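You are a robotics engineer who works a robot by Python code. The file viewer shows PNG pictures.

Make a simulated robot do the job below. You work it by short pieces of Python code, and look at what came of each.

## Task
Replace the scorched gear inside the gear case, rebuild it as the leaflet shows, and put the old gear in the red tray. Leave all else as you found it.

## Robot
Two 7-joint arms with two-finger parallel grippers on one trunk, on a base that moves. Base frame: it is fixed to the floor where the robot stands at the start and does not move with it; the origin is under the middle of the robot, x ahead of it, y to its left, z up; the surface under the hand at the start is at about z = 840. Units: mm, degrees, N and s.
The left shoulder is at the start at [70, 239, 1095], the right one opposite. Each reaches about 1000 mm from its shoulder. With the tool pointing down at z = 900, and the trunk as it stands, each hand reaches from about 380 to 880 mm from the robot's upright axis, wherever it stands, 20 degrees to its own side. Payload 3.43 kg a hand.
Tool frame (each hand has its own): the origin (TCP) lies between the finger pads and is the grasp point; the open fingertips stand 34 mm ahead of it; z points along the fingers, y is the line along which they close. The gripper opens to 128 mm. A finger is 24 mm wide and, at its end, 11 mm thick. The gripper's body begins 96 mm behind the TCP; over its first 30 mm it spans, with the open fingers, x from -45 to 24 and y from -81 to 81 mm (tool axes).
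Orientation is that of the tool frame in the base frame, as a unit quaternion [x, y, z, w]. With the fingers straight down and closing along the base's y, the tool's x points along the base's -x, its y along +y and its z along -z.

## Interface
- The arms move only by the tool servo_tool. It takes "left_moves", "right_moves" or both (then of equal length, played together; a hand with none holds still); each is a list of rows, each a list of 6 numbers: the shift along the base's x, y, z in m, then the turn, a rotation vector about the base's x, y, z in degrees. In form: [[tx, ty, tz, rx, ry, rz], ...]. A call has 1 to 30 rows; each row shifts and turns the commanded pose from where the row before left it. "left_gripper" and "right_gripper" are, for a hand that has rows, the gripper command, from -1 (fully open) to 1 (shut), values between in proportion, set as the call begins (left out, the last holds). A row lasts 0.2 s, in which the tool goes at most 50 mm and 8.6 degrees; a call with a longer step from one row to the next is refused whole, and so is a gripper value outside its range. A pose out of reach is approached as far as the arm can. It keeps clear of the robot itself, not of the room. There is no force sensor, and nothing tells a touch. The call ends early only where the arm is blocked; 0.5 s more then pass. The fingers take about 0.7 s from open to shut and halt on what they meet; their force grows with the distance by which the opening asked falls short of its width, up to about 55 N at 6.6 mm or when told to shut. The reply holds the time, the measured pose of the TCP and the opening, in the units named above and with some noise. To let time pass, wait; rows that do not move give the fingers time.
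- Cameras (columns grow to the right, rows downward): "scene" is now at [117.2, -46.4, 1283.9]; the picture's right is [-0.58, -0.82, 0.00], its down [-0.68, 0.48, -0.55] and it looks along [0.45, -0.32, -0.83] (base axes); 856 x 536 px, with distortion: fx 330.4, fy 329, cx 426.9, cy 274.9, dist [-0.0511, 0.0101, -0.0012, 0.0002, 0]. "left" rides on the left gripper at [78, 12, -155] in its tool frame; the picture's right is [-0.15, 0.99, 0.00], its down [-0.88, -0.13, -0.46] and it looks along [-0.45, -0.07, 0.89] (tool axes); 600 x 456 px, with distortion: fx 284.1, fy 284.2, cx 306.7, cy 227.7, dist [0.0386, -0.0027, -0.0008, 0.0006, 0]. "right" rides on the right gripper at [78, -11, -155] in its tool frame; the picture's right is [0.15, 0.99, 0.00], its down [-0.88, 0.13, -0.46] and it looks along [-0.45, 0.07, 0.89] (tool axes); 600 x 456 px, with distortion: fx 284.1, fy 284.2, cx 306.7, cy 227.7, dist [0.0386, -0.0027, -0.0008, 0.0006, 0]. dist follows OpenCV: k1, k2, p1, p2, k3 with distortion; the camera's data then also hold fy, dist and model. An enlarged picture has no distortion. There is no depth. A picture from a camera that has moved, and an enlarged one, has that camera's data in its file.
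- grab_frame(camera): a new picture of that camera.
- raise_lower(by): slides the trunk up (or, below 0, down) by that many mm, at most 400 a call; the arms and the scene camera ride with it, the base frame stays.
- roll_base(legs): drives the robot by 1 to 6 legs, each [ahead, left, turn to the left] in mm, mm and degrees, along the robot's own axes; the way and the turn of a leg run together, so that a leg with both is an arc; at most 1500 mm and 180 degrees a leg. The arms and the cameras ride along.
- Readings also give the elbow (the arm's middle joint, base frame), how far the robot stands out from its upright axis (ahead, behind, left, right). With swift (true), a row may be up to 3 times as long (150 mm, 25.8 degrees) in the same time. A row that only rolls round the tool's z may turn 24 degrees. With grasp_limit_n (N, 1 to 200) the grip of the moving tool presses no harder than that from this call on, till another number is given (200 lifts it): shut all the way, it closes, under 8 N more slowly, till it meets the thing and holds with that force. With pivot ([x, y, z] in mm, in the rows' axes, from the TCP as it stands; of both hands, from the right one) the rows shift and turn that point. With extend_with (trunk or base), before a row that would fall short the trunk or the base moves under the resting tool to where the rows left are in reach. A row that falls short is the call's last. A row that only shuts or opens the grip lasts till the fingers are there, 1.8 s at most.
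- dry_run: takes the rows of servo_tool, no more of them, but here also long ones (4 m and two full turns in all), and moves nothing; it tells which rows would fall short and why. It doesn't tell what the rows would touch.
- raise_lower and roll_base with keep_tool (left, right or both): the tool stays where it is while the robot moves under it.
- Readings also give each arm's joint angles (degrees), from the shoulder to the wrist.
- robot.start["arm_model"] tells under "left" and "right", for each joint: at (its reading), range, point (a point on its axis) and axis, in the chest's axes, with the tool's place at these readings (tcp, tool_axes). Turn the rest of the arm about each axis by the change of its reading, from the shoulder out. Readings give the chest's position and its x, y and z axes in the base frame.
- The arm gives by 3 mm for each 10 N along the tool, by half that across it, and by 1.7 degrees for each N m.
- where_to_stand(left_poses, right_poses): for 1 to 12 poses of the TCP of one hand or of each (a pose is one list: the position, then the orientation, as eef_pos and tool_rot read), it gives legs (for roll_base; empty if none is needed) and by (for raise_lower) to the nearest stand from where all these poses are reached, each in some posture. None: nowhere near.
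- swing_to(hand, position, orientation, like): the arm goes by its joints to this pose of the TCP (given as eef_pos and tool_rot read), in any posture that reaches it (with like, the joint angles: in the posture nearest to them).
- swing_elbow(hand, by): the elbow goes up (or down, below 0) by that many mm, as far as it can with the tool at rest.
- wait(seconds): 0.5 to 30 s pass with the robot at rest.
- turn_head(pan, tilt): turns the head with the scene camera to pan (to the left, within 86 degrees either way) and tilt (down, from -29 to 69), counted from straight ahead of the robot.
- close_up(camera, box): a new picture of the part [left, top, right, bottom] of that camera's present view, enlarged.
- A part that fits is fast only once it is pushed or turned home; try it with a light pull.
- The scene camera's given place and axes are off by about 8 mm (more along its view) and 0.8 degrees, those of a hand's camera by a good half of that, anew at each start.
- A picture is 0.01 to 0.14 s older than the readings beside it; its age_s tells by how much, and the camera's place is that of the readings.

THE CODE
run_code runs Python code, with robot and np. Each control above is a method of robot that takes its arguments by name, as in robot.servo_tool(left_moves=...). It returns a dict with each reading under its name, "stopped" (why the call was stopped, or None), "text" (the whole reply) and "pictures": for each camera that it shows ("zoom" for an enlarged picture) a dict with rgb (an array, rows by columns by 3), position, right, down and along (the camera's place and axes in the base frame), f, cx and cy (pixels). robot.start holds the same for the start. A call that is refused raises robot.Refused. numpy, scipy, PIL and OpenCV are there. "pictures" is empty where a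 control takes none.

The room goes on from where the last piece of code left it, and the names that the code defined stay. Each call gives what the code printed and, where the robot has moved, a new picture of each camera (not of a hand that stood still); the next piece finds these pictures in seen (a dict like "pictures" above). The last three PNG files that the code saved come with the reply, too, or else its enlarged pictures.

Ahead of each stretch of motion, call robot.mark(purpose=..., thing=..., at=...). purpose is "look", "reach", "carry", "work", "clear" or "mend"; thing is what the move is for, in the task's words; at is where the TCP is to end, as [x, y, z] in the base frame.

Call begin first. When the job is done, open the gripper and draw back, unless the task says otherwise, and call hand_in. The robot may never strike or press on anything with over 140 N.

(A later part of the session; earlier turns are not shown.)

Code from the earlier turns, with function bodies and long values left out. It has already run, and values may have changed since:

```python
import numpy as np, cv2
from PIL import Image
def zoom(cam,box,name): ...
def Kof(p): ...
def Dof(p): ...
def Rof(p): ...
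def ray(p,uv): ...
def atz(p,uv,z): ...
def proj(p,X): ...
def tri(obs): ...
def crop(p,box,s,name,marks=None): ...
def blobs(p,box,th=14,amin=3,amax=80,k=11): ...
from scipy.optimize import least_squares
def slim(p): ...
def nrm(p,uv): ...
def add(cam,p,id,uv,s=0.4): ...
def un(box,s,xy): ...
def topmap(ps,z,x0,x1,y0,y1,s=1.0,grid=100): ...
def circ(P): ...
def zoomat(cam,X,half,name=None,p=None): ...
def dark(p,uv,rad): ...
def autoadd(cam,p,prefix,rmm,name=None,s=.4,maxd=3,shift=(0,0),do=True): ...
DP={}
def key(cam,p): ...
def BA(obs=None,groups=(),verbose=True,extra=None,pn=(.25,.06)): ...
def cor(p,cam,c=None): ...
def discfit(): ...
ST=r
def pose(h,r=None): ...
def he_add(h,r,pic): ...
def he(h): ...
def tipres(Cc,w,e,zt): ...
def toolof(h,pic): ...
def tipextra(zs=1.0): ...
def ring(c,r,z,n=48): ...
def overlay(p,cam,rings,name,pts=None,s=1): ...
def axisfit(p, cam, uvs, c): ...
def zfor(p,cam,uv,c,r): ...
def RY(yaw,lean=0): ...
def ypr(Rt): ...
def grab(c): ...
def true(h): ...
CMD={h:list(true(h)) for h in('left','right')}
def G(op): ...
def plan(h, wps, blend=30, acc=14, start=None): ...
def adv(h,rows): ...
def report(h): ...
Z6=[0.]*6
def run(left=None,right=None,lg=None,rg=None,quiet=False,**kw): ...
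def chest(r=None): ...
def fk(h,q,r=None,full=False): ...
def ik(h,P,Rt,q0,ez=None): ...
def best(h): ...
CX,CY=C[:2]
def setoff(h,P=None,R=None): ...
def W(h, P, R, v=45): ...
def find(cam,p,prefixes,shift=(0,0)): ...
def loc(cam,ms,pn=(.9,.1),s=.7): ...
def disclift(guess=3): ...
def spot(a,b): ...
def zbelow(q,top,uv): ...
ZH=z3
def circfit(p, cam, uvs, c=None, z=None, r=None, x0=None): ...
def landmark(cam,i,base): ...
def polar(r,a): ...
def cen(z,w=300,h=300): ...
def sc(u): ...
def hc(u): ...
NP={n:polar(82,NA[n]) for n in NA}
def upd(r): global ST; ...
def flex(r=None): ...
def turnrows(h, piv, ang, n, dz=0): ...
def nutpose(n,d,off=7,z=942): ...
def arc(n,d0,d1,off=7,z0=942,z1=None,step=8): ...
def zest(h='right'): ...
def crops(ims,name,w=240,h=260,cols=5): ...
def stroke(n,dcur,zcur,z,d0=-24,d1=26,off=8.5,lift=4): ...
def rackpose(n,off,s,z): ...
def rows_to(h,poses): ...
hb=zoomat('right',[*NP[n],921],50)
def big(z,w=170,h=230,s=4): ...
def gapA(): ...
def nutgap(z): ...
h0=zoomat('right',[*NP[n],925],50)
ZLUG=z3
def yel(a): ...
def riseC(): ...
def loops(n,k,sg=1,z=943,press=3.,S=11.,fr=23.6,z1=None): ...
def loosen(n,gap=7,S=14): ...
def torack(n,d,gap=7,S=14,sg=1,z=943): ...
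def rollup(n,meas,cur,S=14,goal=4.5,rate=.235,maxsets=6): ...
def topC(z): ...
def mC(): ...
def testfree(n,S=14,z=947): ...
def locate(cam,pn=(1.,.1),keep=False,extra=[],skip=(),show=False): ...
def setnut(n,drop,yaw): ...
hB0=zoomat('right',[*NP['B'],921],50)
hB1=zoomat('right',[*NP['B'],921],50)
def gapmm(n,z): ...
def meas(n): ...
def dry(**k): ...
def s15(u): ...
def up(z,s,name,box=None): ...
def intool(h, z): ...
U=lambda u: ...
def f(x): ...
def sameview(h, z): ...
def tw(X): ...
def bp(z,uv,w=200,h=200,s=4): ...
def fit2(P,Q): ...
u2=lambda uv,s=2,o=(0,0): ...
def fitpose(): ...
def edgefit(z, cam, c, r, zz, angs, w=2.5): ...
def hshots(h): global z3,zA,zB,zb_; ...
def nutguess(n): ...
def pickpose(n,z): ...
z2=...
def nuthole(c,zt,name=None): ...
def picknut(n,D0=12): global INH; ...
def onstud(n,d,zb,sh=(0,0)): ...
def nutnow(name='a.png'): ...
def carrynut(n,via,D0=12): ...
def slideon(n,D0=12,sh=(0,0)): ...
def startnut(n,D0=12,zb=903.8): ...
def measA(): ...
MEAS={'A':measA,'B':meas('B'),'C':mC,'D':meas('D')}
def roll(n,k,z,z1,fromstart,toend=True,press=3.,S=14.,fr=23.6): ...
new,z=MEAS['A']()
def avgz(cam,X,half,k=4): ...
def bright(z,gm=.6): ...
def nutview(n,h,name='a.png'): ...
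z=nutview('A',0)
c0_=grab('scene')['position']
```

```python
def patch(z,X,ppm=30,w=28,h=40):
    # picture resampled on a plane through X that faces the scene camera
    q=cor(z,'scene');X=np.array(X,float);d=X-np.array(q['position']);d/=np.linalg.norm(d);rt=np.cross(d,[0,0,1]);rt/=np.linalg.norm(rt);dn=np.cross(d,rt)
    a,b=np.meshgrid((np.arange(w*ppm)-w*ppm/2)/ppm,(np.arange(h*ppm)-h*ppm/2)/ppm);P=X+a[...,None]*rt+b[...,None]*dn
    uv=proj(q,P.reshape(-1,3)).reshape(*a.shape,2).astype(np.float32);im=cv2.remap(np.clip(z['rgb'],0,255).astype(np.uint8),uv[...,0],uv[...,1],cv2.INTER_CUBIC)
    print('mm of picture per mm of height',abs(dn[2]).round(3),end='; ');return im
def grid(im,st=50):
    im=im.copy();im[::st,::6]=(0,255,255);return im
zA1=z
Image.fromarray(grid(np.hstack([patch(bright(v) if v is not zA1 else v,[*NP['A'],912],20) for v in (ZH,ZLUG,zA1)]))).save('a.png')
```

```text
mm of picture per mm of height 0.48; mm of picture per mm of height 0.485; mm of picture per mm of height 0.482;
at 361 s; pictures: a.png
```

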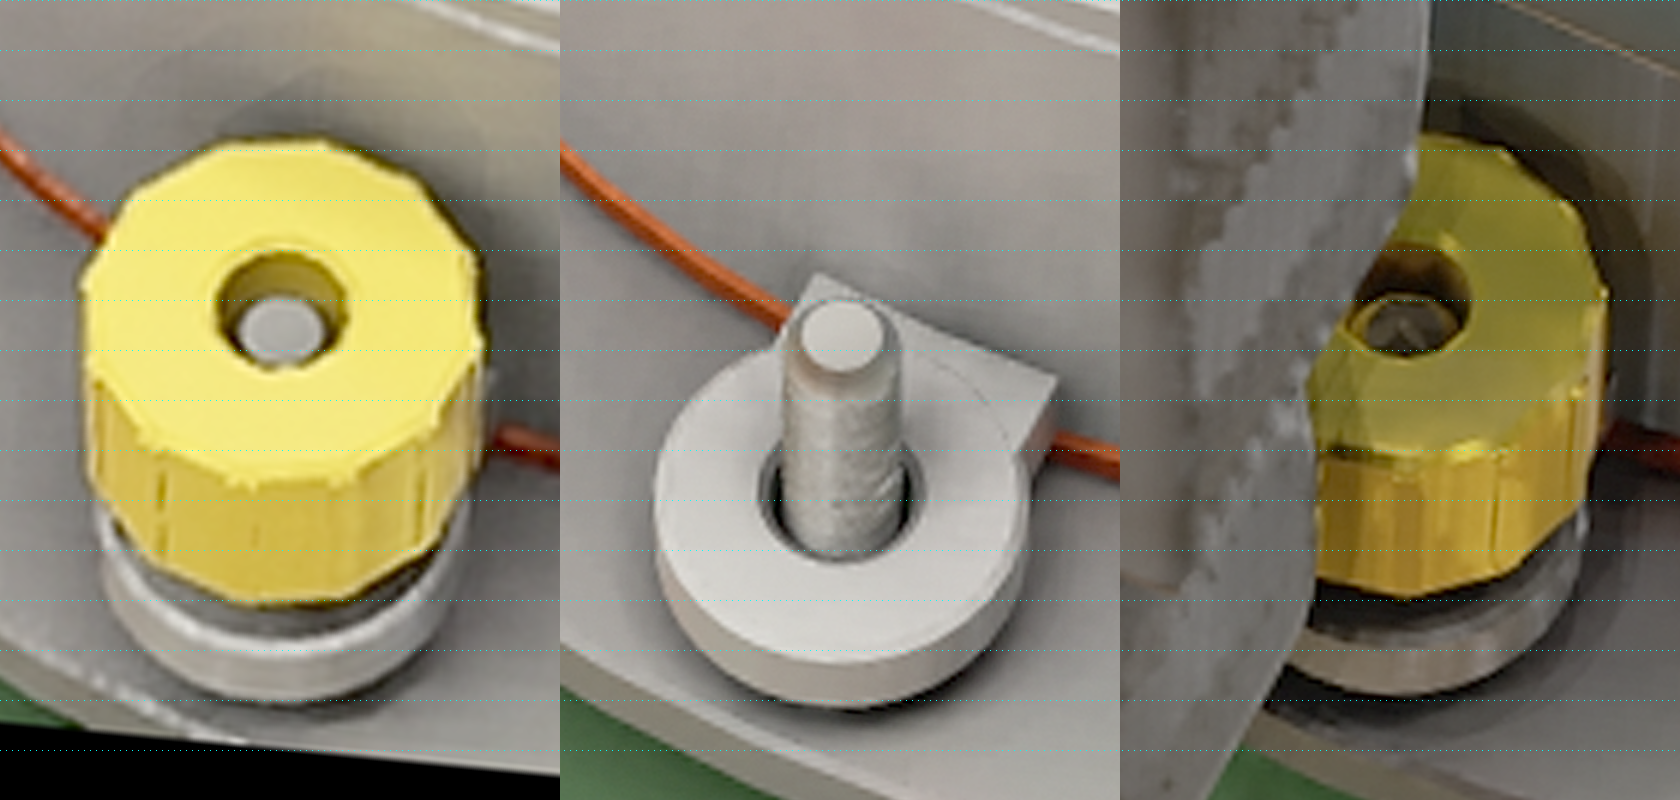

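```python
run(right=roll('A',3,943,942,False),quiet=True)
new,z=MEAS['A']();print('height',new,ST['time'],ST['stopped'])
locate('scene');zA2=bright(avgz('scene',[*NP['A'],915],35))
Image.fromarray(grid(np.hstack([patch(v,[*NP['A'],912],20) for v in (bright(ZH),zA1,zA2)]))).save('a.png')
```

```text
height -0.4949303580412571 365.1 None
loc scene 6 [ 0.06  0.14 -0.06 -0.02  0.02  0.  ] med res 0.17
mm of picture per mm of height 0.48; mm of picture per mm of height 0.482; mm of picture per mm of height 0.482;
at 365 s; pictures: scene, a.png
```

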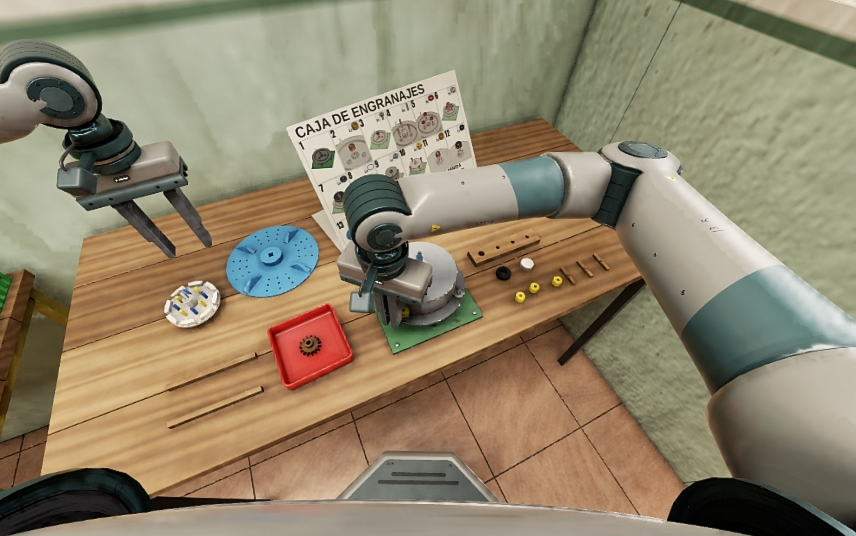

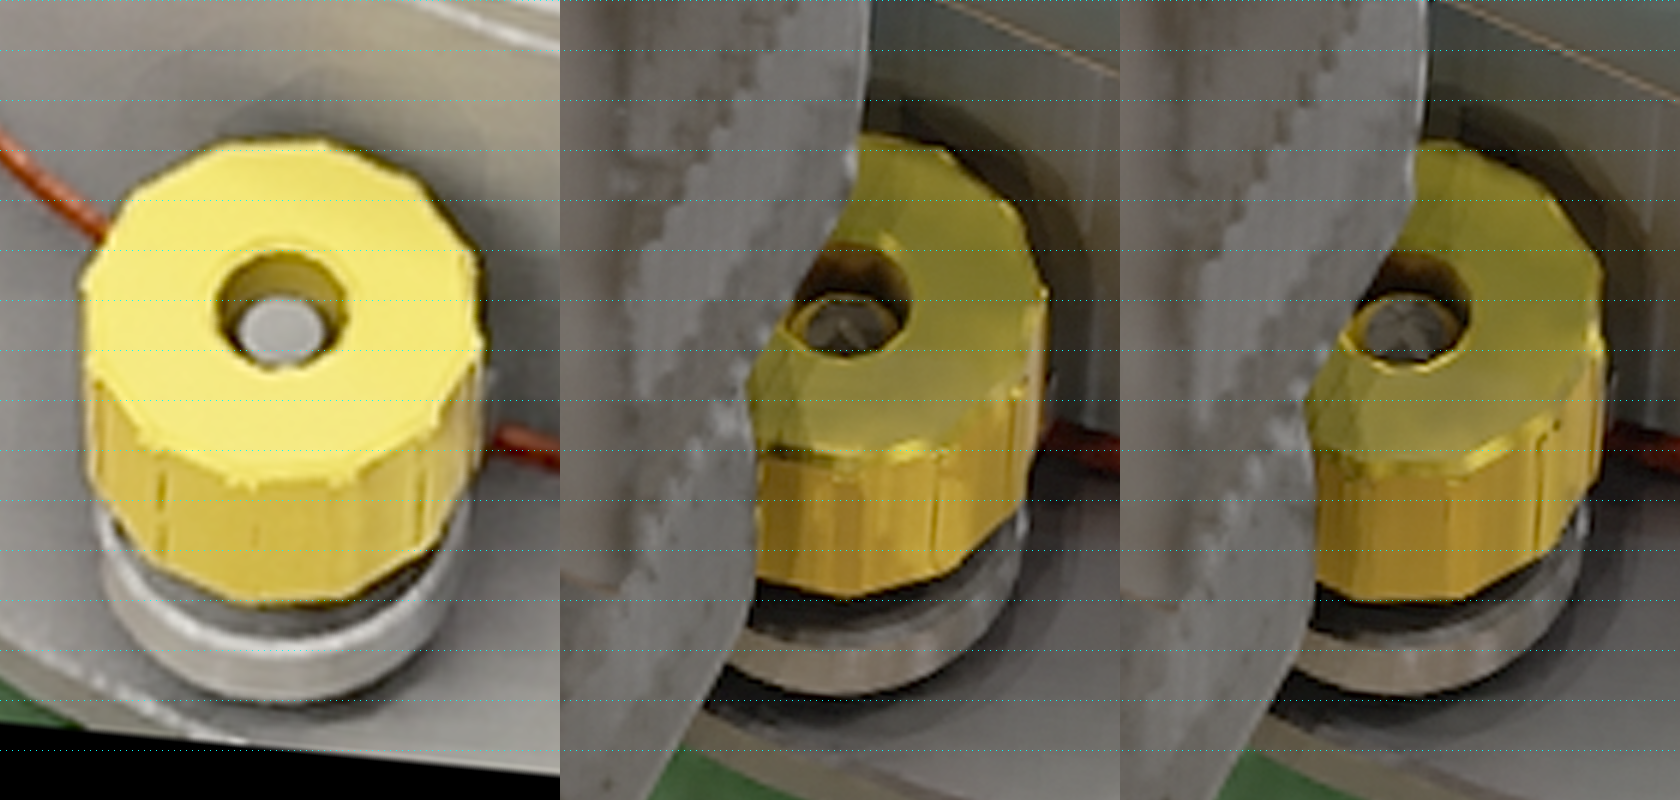

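```python
def nutphase(n,zt=921.):
    z=zoomat('right',[*NP[n],zt],50);q=cor(z,'right');c=NP[n].copy()
    for w in (1.8,.9):
        e=edgefit(z,'right',c,3.25,zt,np.arange(0,360,10),w);P=np.array([atz(q,u,zt)[:2] for u in e])
        s=least_squares(lambda x:np.linalg.norm(P-x[:2],axis=1)-3.26,c,loss='cauchy',f_scale=.12);c=s.x[:2]
    d=c-q['position'][:2];a0=np.degrees(np.arctan2(d[1],d[0]));an=np.radians(a0+np.arange(-48,48.1,1.))
    y=cv2.GaussianBlur(z['rgb'].astype(np.float32),(0,0),.7);y=np.minimum(y[...,0],y[...,1])-y[...,2]*1.0;rs=np.arange(8.2,10.6,.03);R_=[]
    for t in an:
        uv=proj(q,np.c_[c[0]+rs*np.cos(t),c[1]+rs*np.sin(t),np.full(len(rs),zt)]).astype(np.float32);v=cv2.remap(y,uv[None,:,0],uv[None,:,1],cv2.INTER_LINEAR)[0]
        gr=np.convolve(-np.gradient(v),np.ones(7),'same');R_.append(rs[gr.argmax()])
    A_=np.c_[np.ones(len(an)),np.cos(an),np.sin(an),np.cos(12*an),np.sin(12*an)];x=least_squares(lambda x:A_@x-R_,[9.3,0,0,0,0],loss='soft_l1',f_scale=.05).x
    ph=np.degrees(np.arctan2(x[4],x[3]))/12%30;yaw=ypr(true('right')[1])[0]
    print('  nut phase %.1f amp %.2f | hand yaw %.2f cmd %.2f | rel %.1f | open'%(ph,np.hypot(x[3],x[4]),yaw,ypr(CMD['right'][1])[0],(ph-yaw)%30),ST['right_opening'],'c',(c-NP[n]).round(2));return ph,z
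def togrip(n,d=20,z=942):
    robot.mark(purpose="reach",thing="yellow nut",at=nutpose(n,d,8,z)[0])
    run(right=rows_to('right',[rackpose(n,25,-7,z),rackpose(n,24,0,z),nutpose(n,d*.35,16,z),nutpose(n,d*.7,10.5,z),nutpose(n,d,8,z)]),rg=26,quiet=True)
togrip('A');locate('right');setoff('right');ims=[nutphase('A')[1]]
robot.mark(purpose="work",thing="yellow nut",at=nutpose('A',-18,8,942)[0])
run(right=rows_to('right',[nutpose('A',20,8,942)]),rg=0,quiet=True);ims.append(nutphase('A')[1])
run(right=arc('A',20,7,8,942,step=6.5),quiet=True);ims.append(nutphase('A')[1])
Image.fromarray(np.hstack([big(z,240,260,2) for z in ims])).save('a.png')
```

```text
loc right 2 [ 0.33  0.4   0.34 -0.02  0.02 -0.  ] med res 0.06
  tool [ 272.38 -100.05  942.12] [-40.23   0.14   0.11] off [ 2.33  1.99 -0.16] [ 0.08  0.26 -0.11] ['boltA', 'boltB']
off right [ 2.33  1.99 -0.16] [ 0.08  0.26 -0.11]
  nut phase 12.8 amp 0.14 | hand yaw -40.24 cmd -40.12 | rel 23.0 | open 26.0 c [-0.03  0.19]
  nut phase 12.4 amp 0.13 | hand yaw -40.08 cmd -39.89 | rel 22.5 | open 16.8 c [-0.2 -0.2]
  nut phase 30.0 amp 0.12 | hand yaw -52.88 cmd -52.89 | rel 22.8 | open 16.8 c [-0.1   0.07]
at 368 s; pictures: scene, right, a.png
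```

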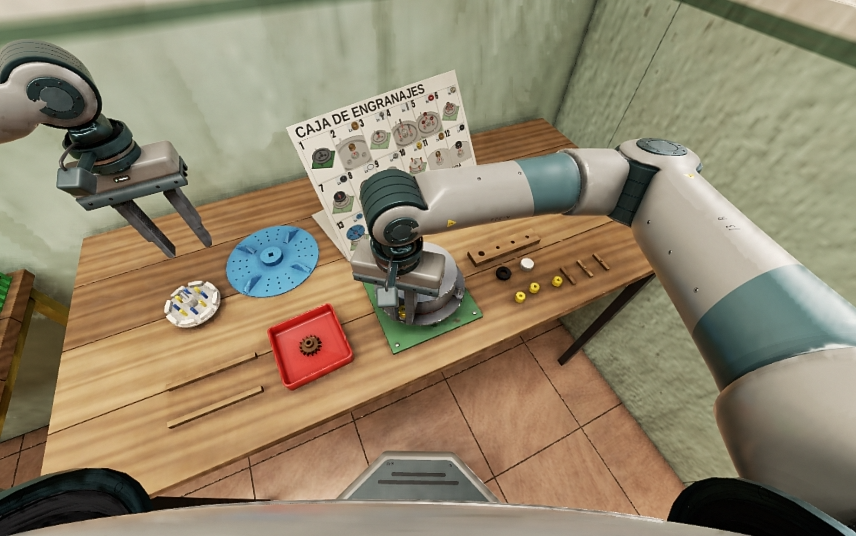

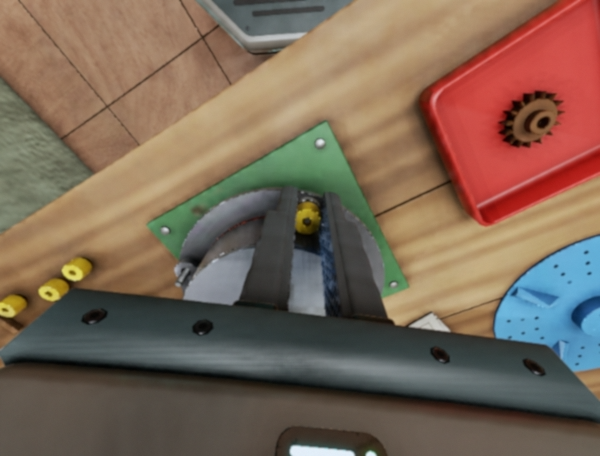

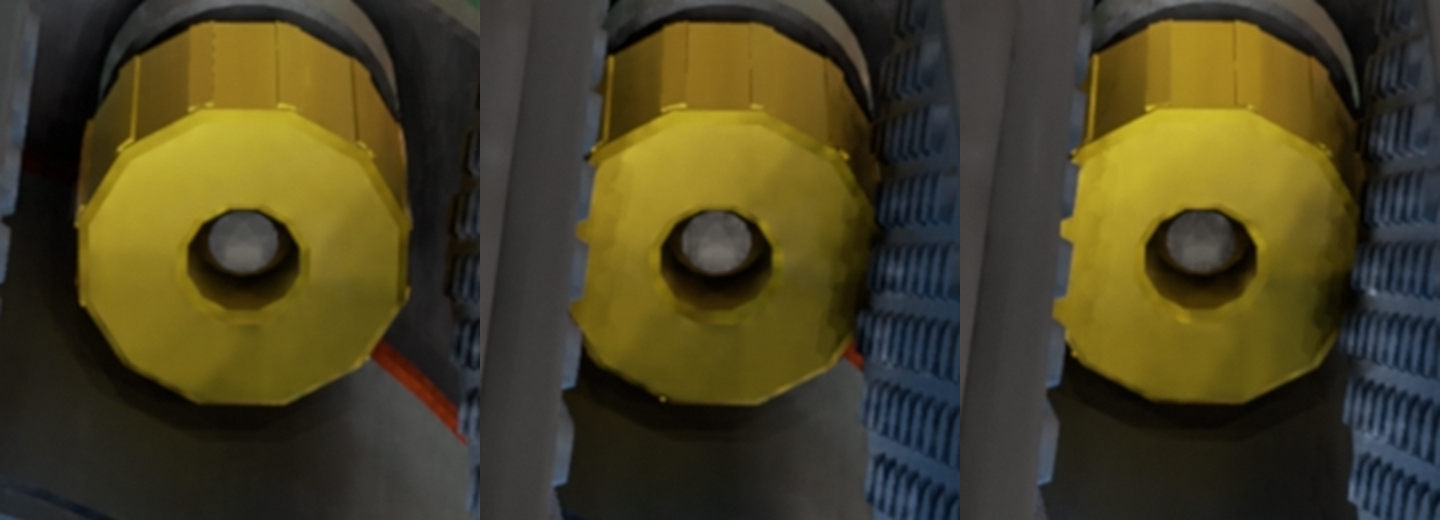

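```python
run(right=arc('A',7,-20,8,942,step=7),quiet=True);ims.append(nutphase('A')[1])
Image.fromarray(np.hstack([big(z,240,260,2) for z in ims[1:]])).save('a.png')
```

```text
nut phase 2.5 amp 0.10 | hand yaw -79.71 cmd -79.89 | rel 22.2 | open 16.8 c [-0.58  0.01]
at 369 s; pictures: scene, right, a.png
```

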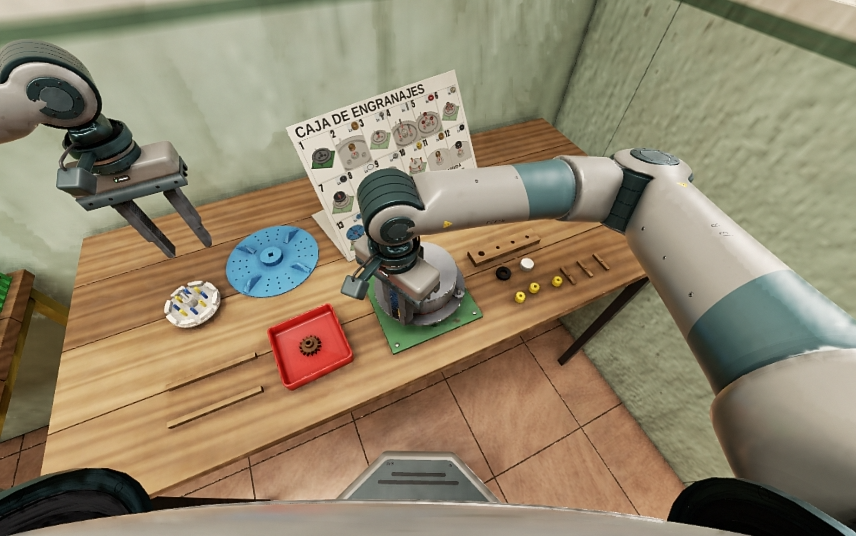

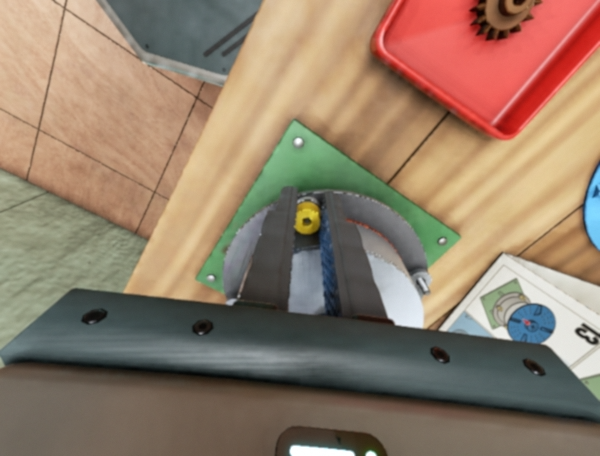

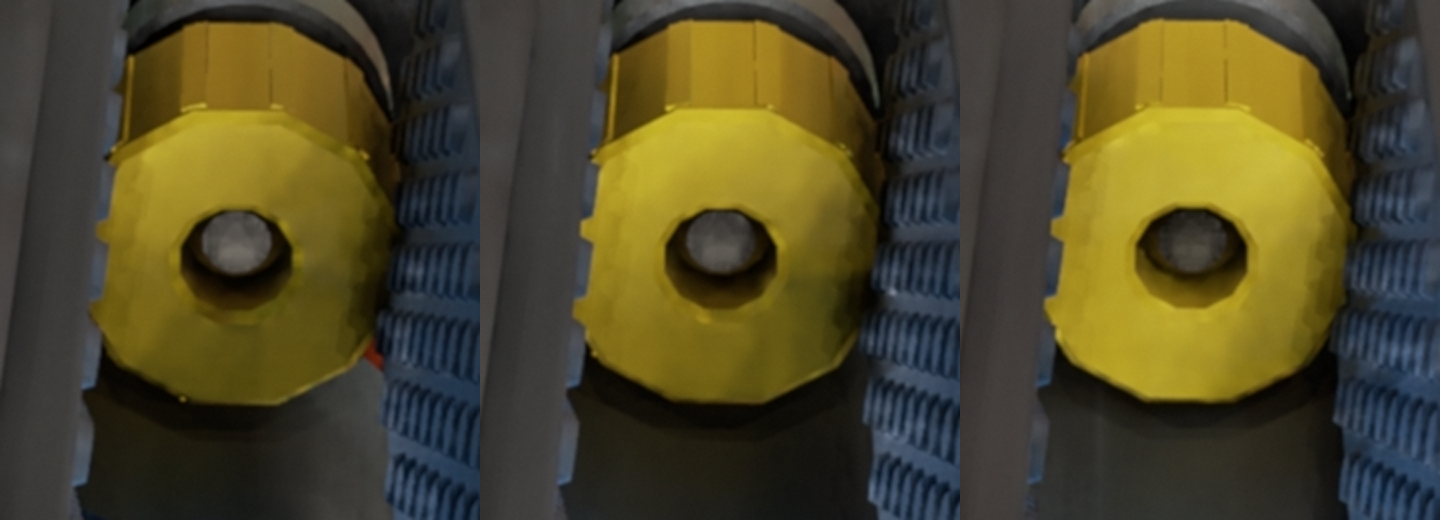

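```python
L_=[('h0',h0),('hb',hb),('hB0',hB0),('hB1',hB1),('now',ims[-1])]
for k,v in L_:
    p_,R_=toolof('right',v) if False else (None,None)
    q=cor(v,'right');print(k,np.round(v['position'],1),round(v['f']),v['rgb'].shape,atz(q,(300,226),921).round(1))
Image.fromarray(np.hstack([big(v,170,220,2) for k,v in L_])).save('a.png')
```

```text
h0 [ 236.6  -30.1 1102.9] 1695 (453, 600, 3) [ 279.3 -106.4  921. ]
hb [ 217.5  -21.7 1096.8] 1695 (453, 600, 3) [ 278.3 -104.7  921. ]
hB0 [ 282.7 -167.6 1098.5] 1701 (453, 600, 3) [ 248.2 -216.7  921. ]
hB1 [ 281.7 -166.4 1097.8] 1702 (453, 600, 3) [ 248.2 -216.7  921. ]
now [ 251.3  -22.  1097.6] 1697 (453, 600, 3) [ 278.3 -104.7  921. ]
at 369 s; pictures: a.png
```

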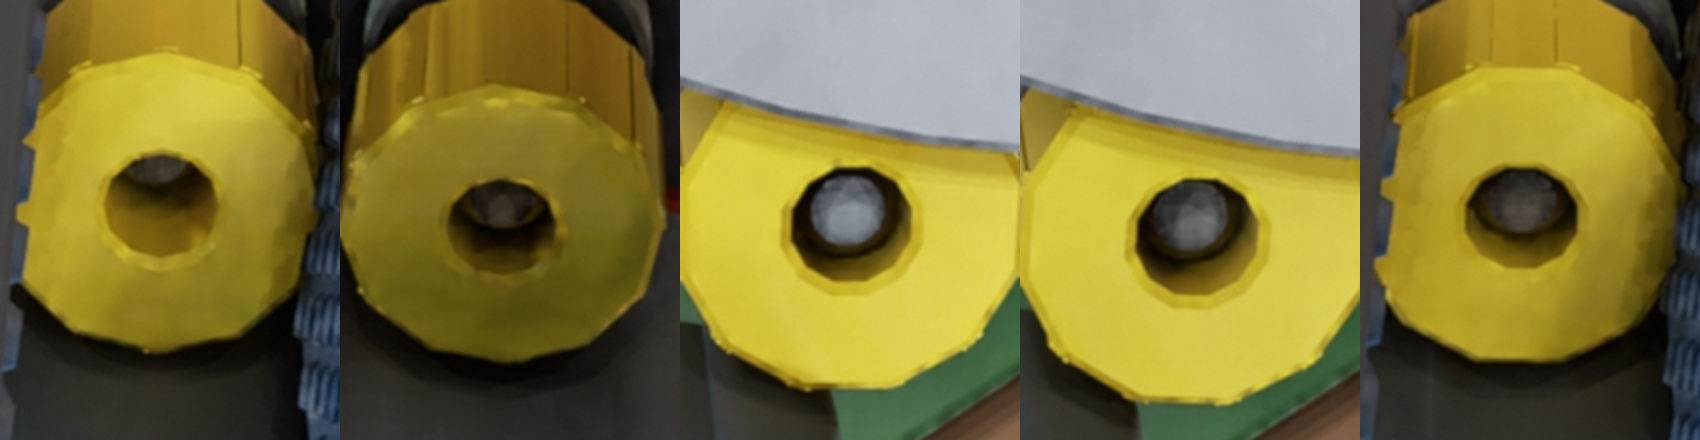

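```python
def topview(z,cam,c,zt,ppm=50,w=11):
    q=cor(z,cam);d=np.array(c)-q['position'][:2];d/=np.linalg.norm(d);e=np.array([d[1],-d[0]])*-1
    a,b=np.meshgrid((np.arange(w*ppm)-w*ppm/2)/ppm,(np.arange(w*ppm)-w*ppm/2)/ppm);P=np.array(c)+a[...,None]*e+b[...,None]*d;P=np.concatenate([P,np.full((*a.shape,1),zt)],2)
    uv=proj(q,P.reshape(-1,3)).reshape(*a.shape,2).astype(np.float32);print('tan',(np.linalg.norm(np.array(c)-q['position'][:2])/(q['position'][2]-zt)).round(3),end='; ')
    return cv2.remap(bright(z,.55)['rgb'],uv[...,0],uv[...,1],cv2.INTER_CUBIC)
zn_=avgz('right',[*NP['A'],921],50)
Image.fromarray(np.hstack([topview(hB0,'right',NP['B'],921),topview(hB1,'right',NP['B'],921),topview(zn_,'right',NP['A'],921)])).save('a.png')
```

```text
tan 0.346; tan 0.349; tan 0.498;
at 369 s; pictures: a.png
```

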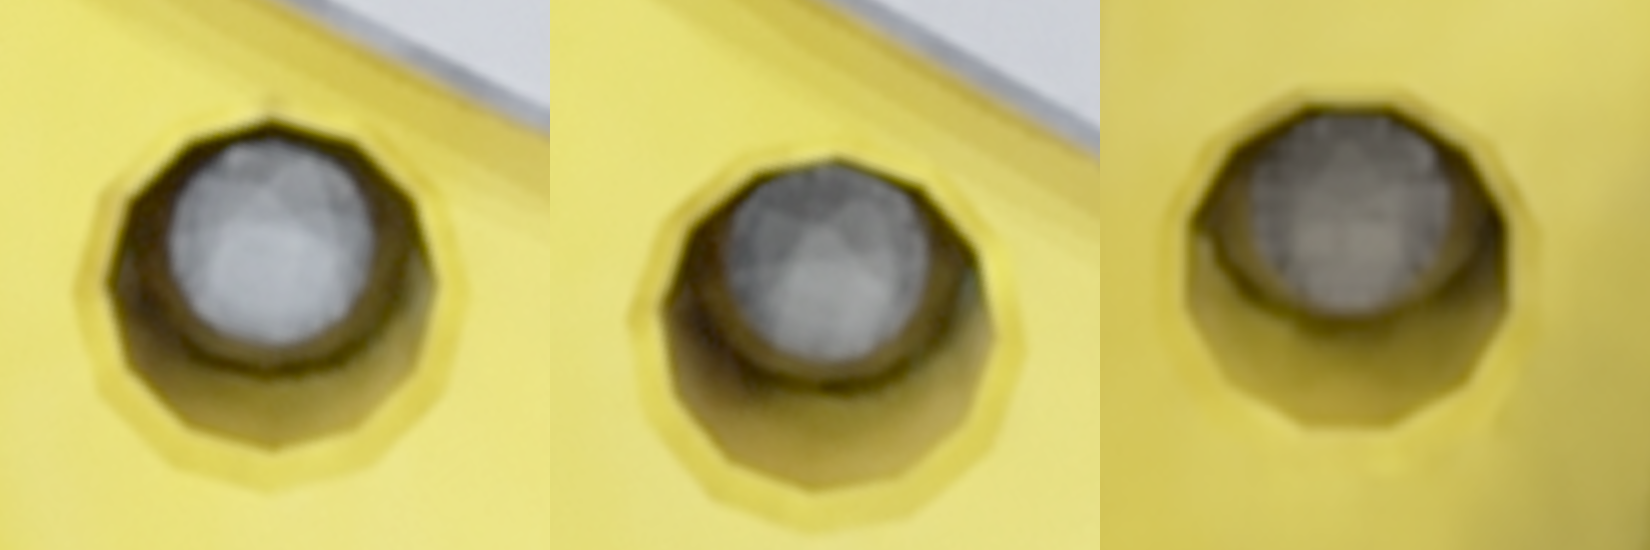

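```python
def regrip(n,d0=-20,d1=20,z=942):
    run(right=[Z6]+arc(n,d0,d1,8,z,step=8.1),rg=25,quiet=True)
    run(right=[Z6],rg=0,quiet=True)
regrip('A');ims=[nutphase('A')[1]]
run(right=arc('A',20,0,8,942,step=7),quiet=True);ims.append(nutphase('A')[1])
zn_=avgz('right',[*NP['A'],921],50)
Image.fromarray(np.hstack([big(z,240,275,2) for z in ims]+[topview(zn_,'right',NP['A'],921)])).save('a.png')
```

```text
nut phase 2.4 amp 0.14 | hand yaw -39.92 cmd -39.89 | rel 12.3 | open 17.1 c [ 0.14 -1.06]
  nut phase 12.0 amp 0.12 | hand yaw -59.77 cmd -59.89 | rel 11.8 | open 17.1 c [-0.05  0.25]
tan 0.504; Traceback (most recent call last):
  File "code145", line 7, in <module>
    Image.fromarray(np.hstack([big(z,240,275,2) for z in ims]+[topview(zn_,'right',NP['A'],921)])).save('a.png')
                    ~~~~~~~~~^^^^^^^^^^^^^^^^^^^^^^^^^^^^^^^^^^^^^^^^^^^^^^^^^^^^^^^^^^^^^^^^^^^^
ValueError: all the input array dimensions except for the concatenation axis must match exactly, but along dimension 0, the array at index 0 has size 548 and the array at index 2 has size 550
at 373 s; pictures: scene, right, 1699_zoom.png, 1700_zoom.png, 1701_zoom.png
```

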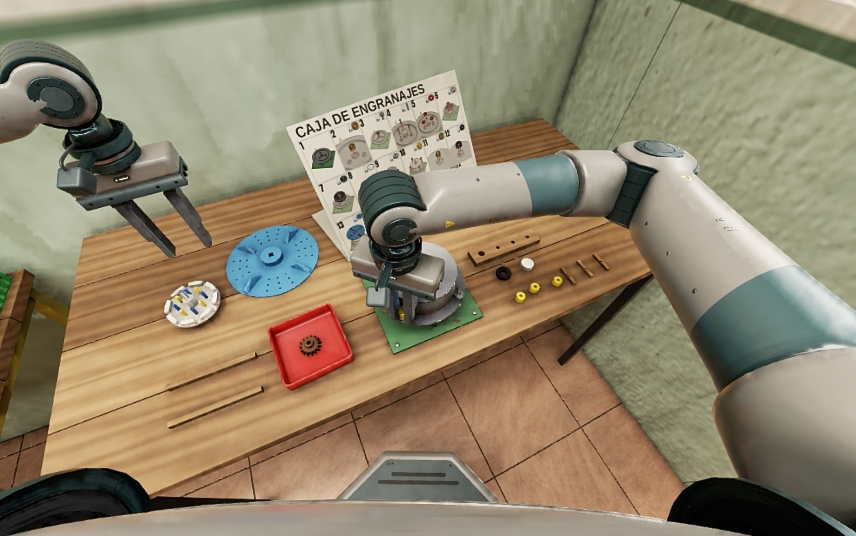

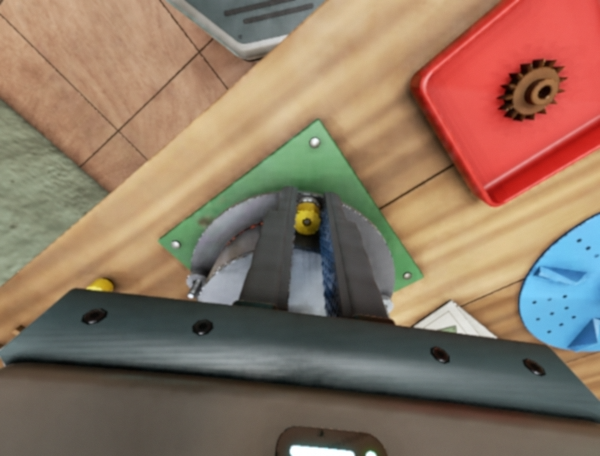

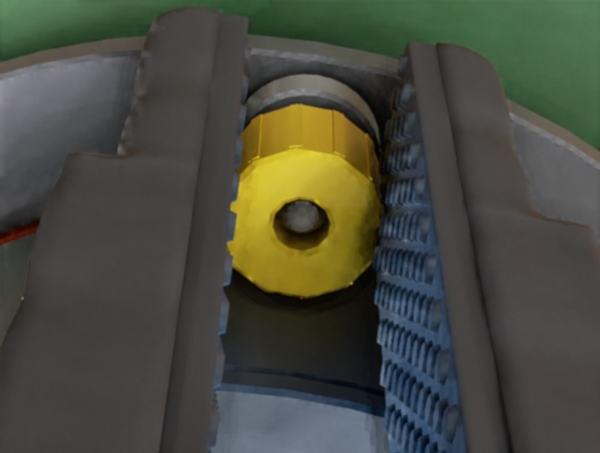

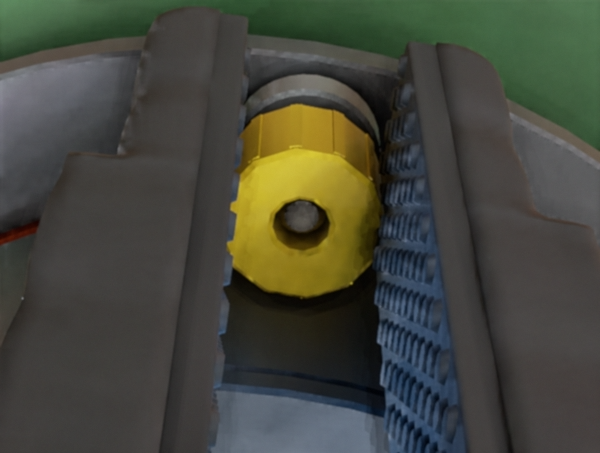

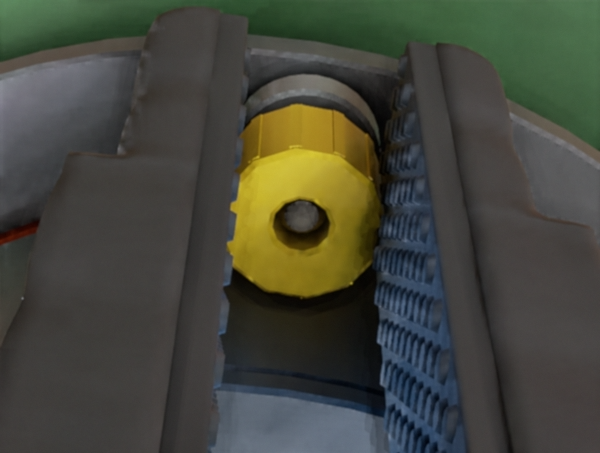

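```python
t1=topview(zn_,'right',NP['A'],921)
run(right=arc('A',0,-20,8,942,step=7),quiet=True);ims.append(nutphase('A')[1])
zn2=avgz('right',[*NP['A'],921],50)
Image.fromarray(np.hstack([t1,topview(zn2,'right',NP['A'],921)])).save('a.png')
```

```text
tan 0.504;   nut phase 23.2 amp 0.15 | hand yaw -79.57 cmd -79.89 | rel 12.8 | open 17.1 c [-0.05  0.05]
tan 0.501;
at 374 s; pictures: scene, right, a.png
```

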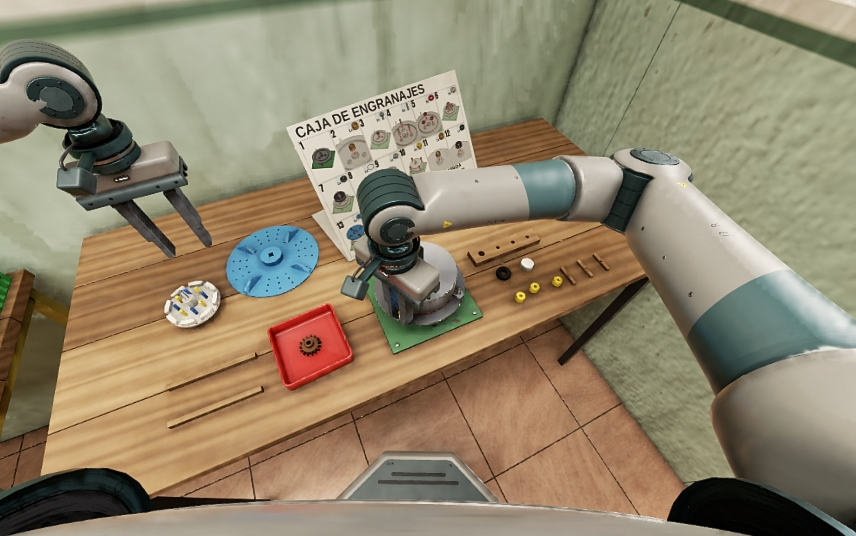

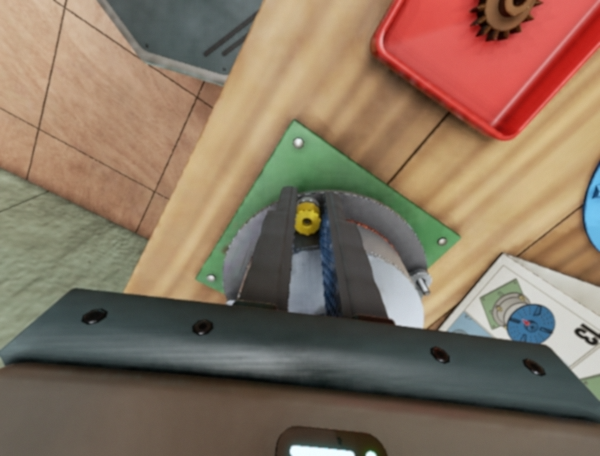

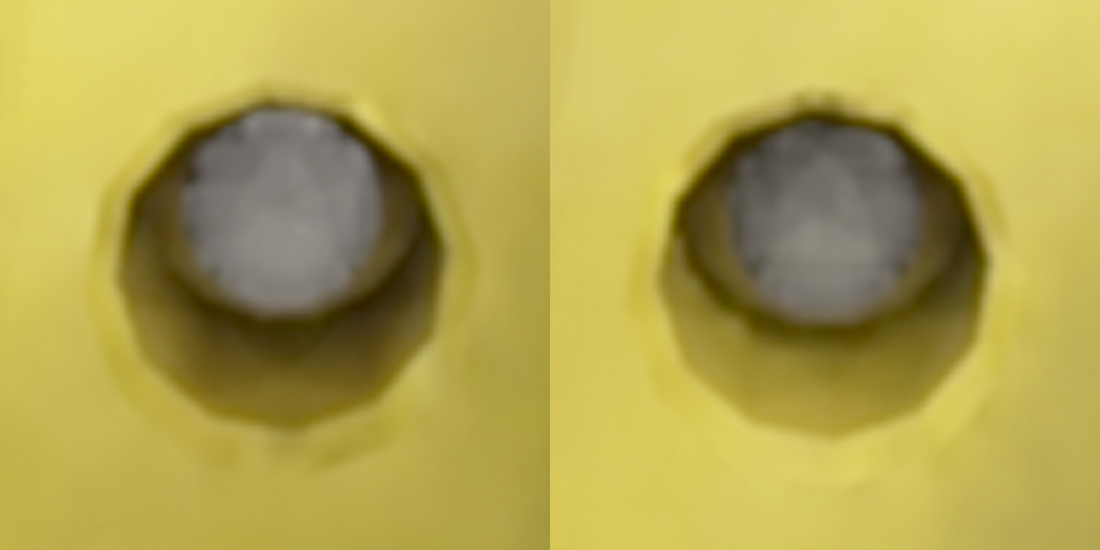

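```python
run(right=[Z6]+arc('A',-20,20,8,942,step=8.1),rg=25,quiet=True)
nutphase('A');t0=topview(avgz('right',[*NP['A'],921],50),'right',NP['A'],921)
locate('scene');zA3=bright(avgz('scene',[*NP['A'],915],35))
run(right=[Z6],rg=0,quiet=True);nutphase('A')
run(right=arc('A',20,0,8,942,step=7),quiet=True);nutphase('A')
t1=topview(avgz('right',[*NP['A'],921],50),'right',NP['A'],921)
Image.fromarray(np.hstack([t0,t1])).save('a.png')
Image.fromarray(grid(np.hstack([patch(v,[*NP['A'],912],20) for v in (bright(ZH),zA2,zA3)]))).save('b.png')
```

```text
nut phase 22.7 amp 0.13 | hand yaw -39.80 cmd -39.89 | rel 2.5 | open 25.2 c [ 0.14 -0.99]
tan 0.494; loc scene 6 [ 0.09  0.15 -0.06 -0.03  0.02  0.  ] med res 0.19
  nut phase 23.2 amp 0.16 | hand yaw -39.77 cmd -39.89 | rel 3.0 | open 17.8 c [ 0.08 -0.92]
  nut phase 3.5 amp 0.10 | hand yaw -59.92 cmd -59.89 | rel 3.4 | open 17.8 c [-0.31  0.09]
tan 0.502; mm of picture per mm of height 0.48; mm of picture per mm of height 0.482; mm of picture per mm of height 0.482;
at 377 s; pictures: scene, right, a.png, b.png
```

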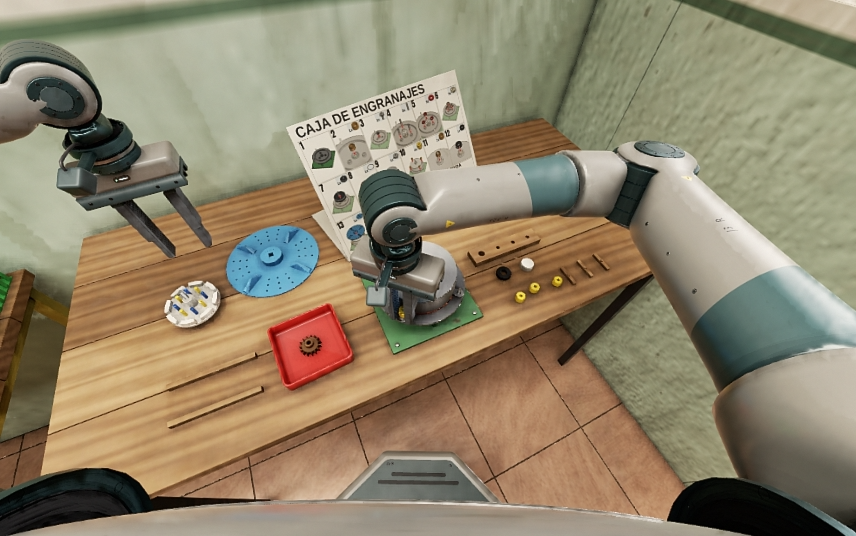

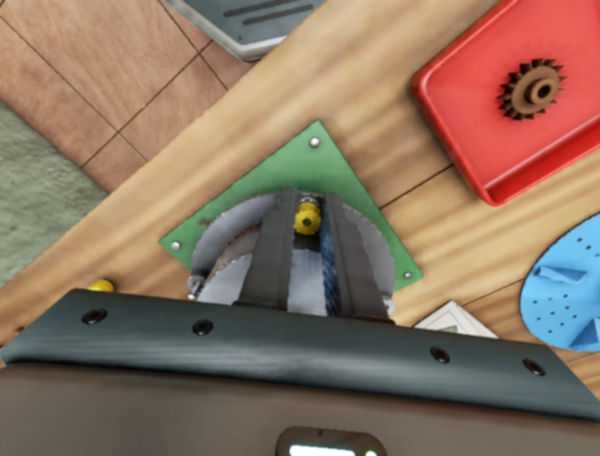

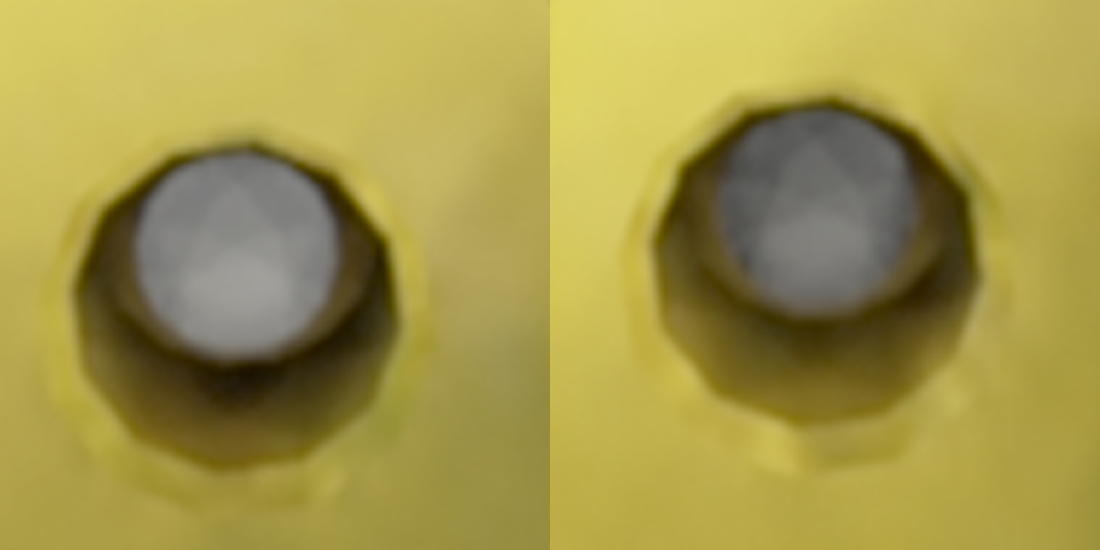

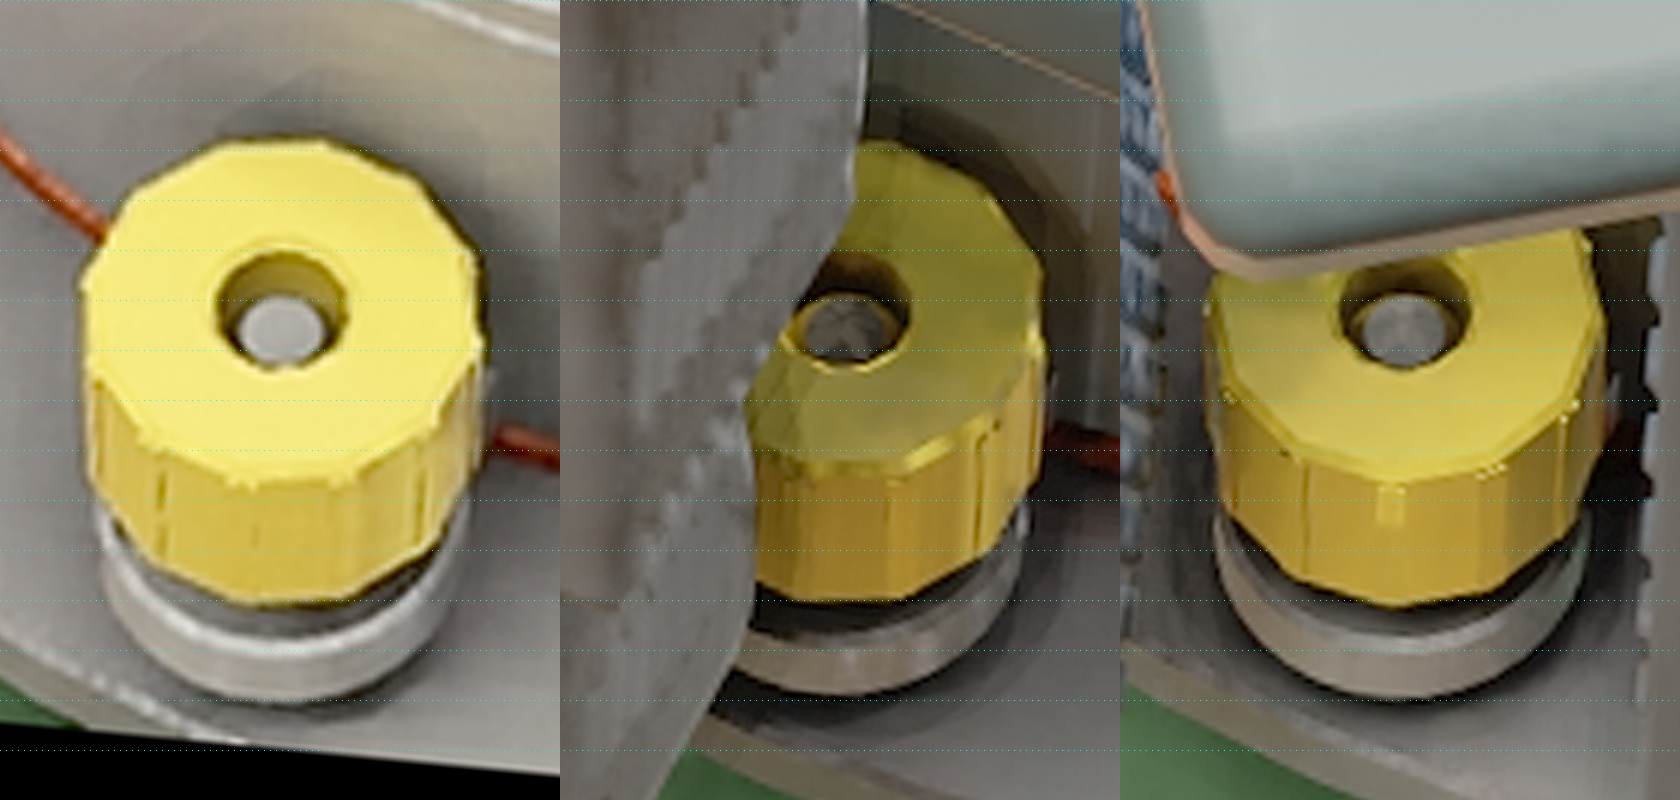

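```python
run(right=arc('A',0,-20,8,942,step=7),quiet=True);nutphase('A');nutphase('A')
t2=topview(avgz('right',[*NP['A'],921],50),'right',NP['A'],921)
Image.fromarray(np.hstack([t1,t2])).save('a.png');report('right')
locate('scene');z=zoomat('scene',[CX,CY,925],71)
Image.fromarray(grid(np.hstack([patch(v,[*NP['B'],905],20) for v in (z2,z)]))).save('b.png')
```

```text
nut phase 11.4 amp 0.17 | hand yaw -79.85 cmd -79.89 | rel 1.2 | open 17.8 c [-0.98  0.29]
  nut phase 11.4 amp 0.16 | hand yaw -79.85 cmd -79.89 | rel 1.3 | open 17.8 c [-0.98  0.28]
tan 0.501; right at [276.1  -96.58 942.5 ] ypr [-79.85  -0.08  -0.02] err [1.51 2.26 0.34] [-0.    0.27  0.04] read-true [ 0.   -1.02 -0.5 ] open 17.8 j [75.4, 11.8, -89.5, 118.8, -104.1, 94.8, -34.2]
loc scene 6 [ 0.06  0.15 -0.08 -0.03  0.02  0.  ] med res 0.21
mm of picture per mm of height 0.54; mm of picture per mm of height 0.541;
at 379 s; pictures: scene, right, a.png, b.png
```

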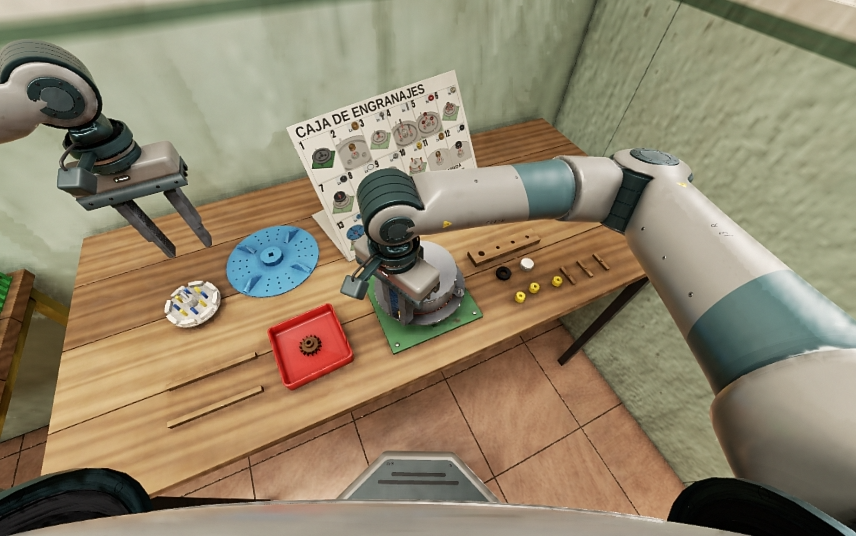

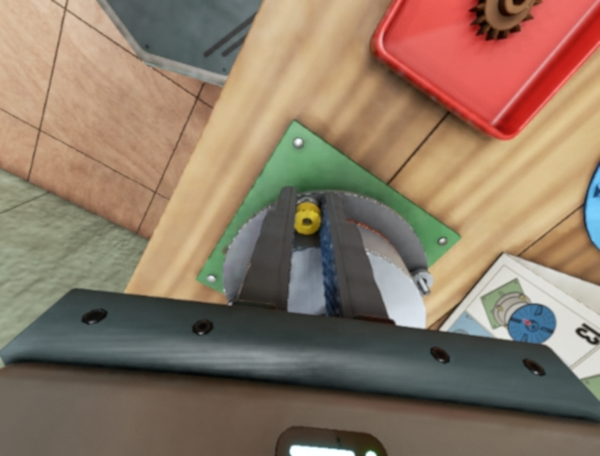

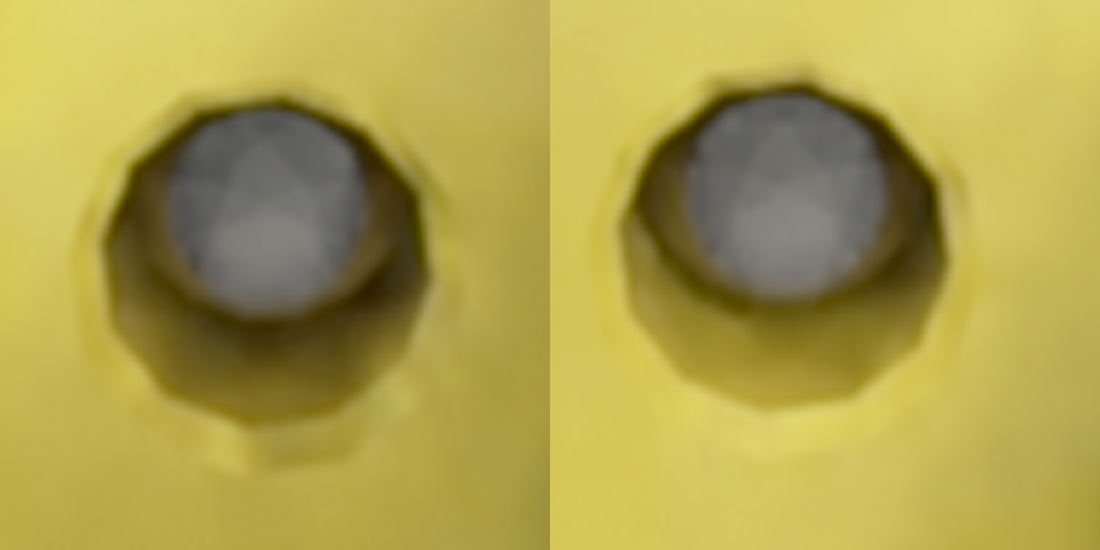

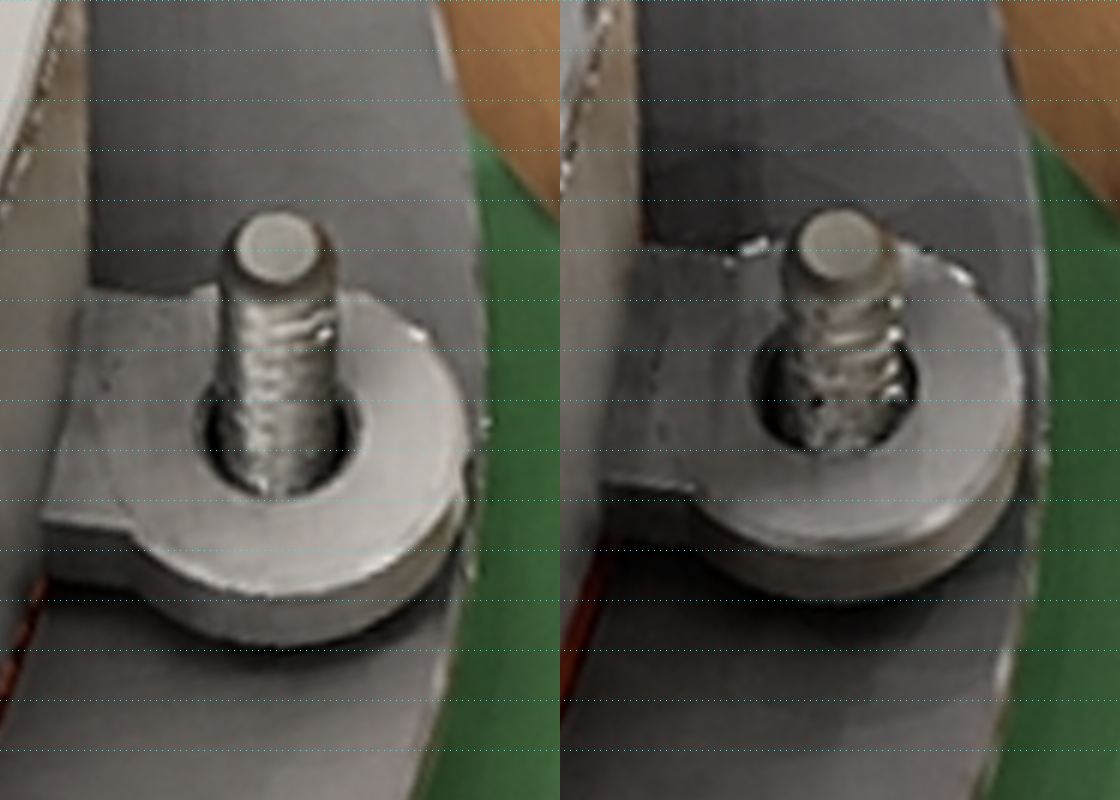

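```python
up(z,2,'a.png');up(z2,2,'b.png')
zz=zoomat('right',[CX-20,CY+30,905],200);up(zz,2,'c.png')
```

```text
at 379 s; pictures: a.png, b.png, c.png
```

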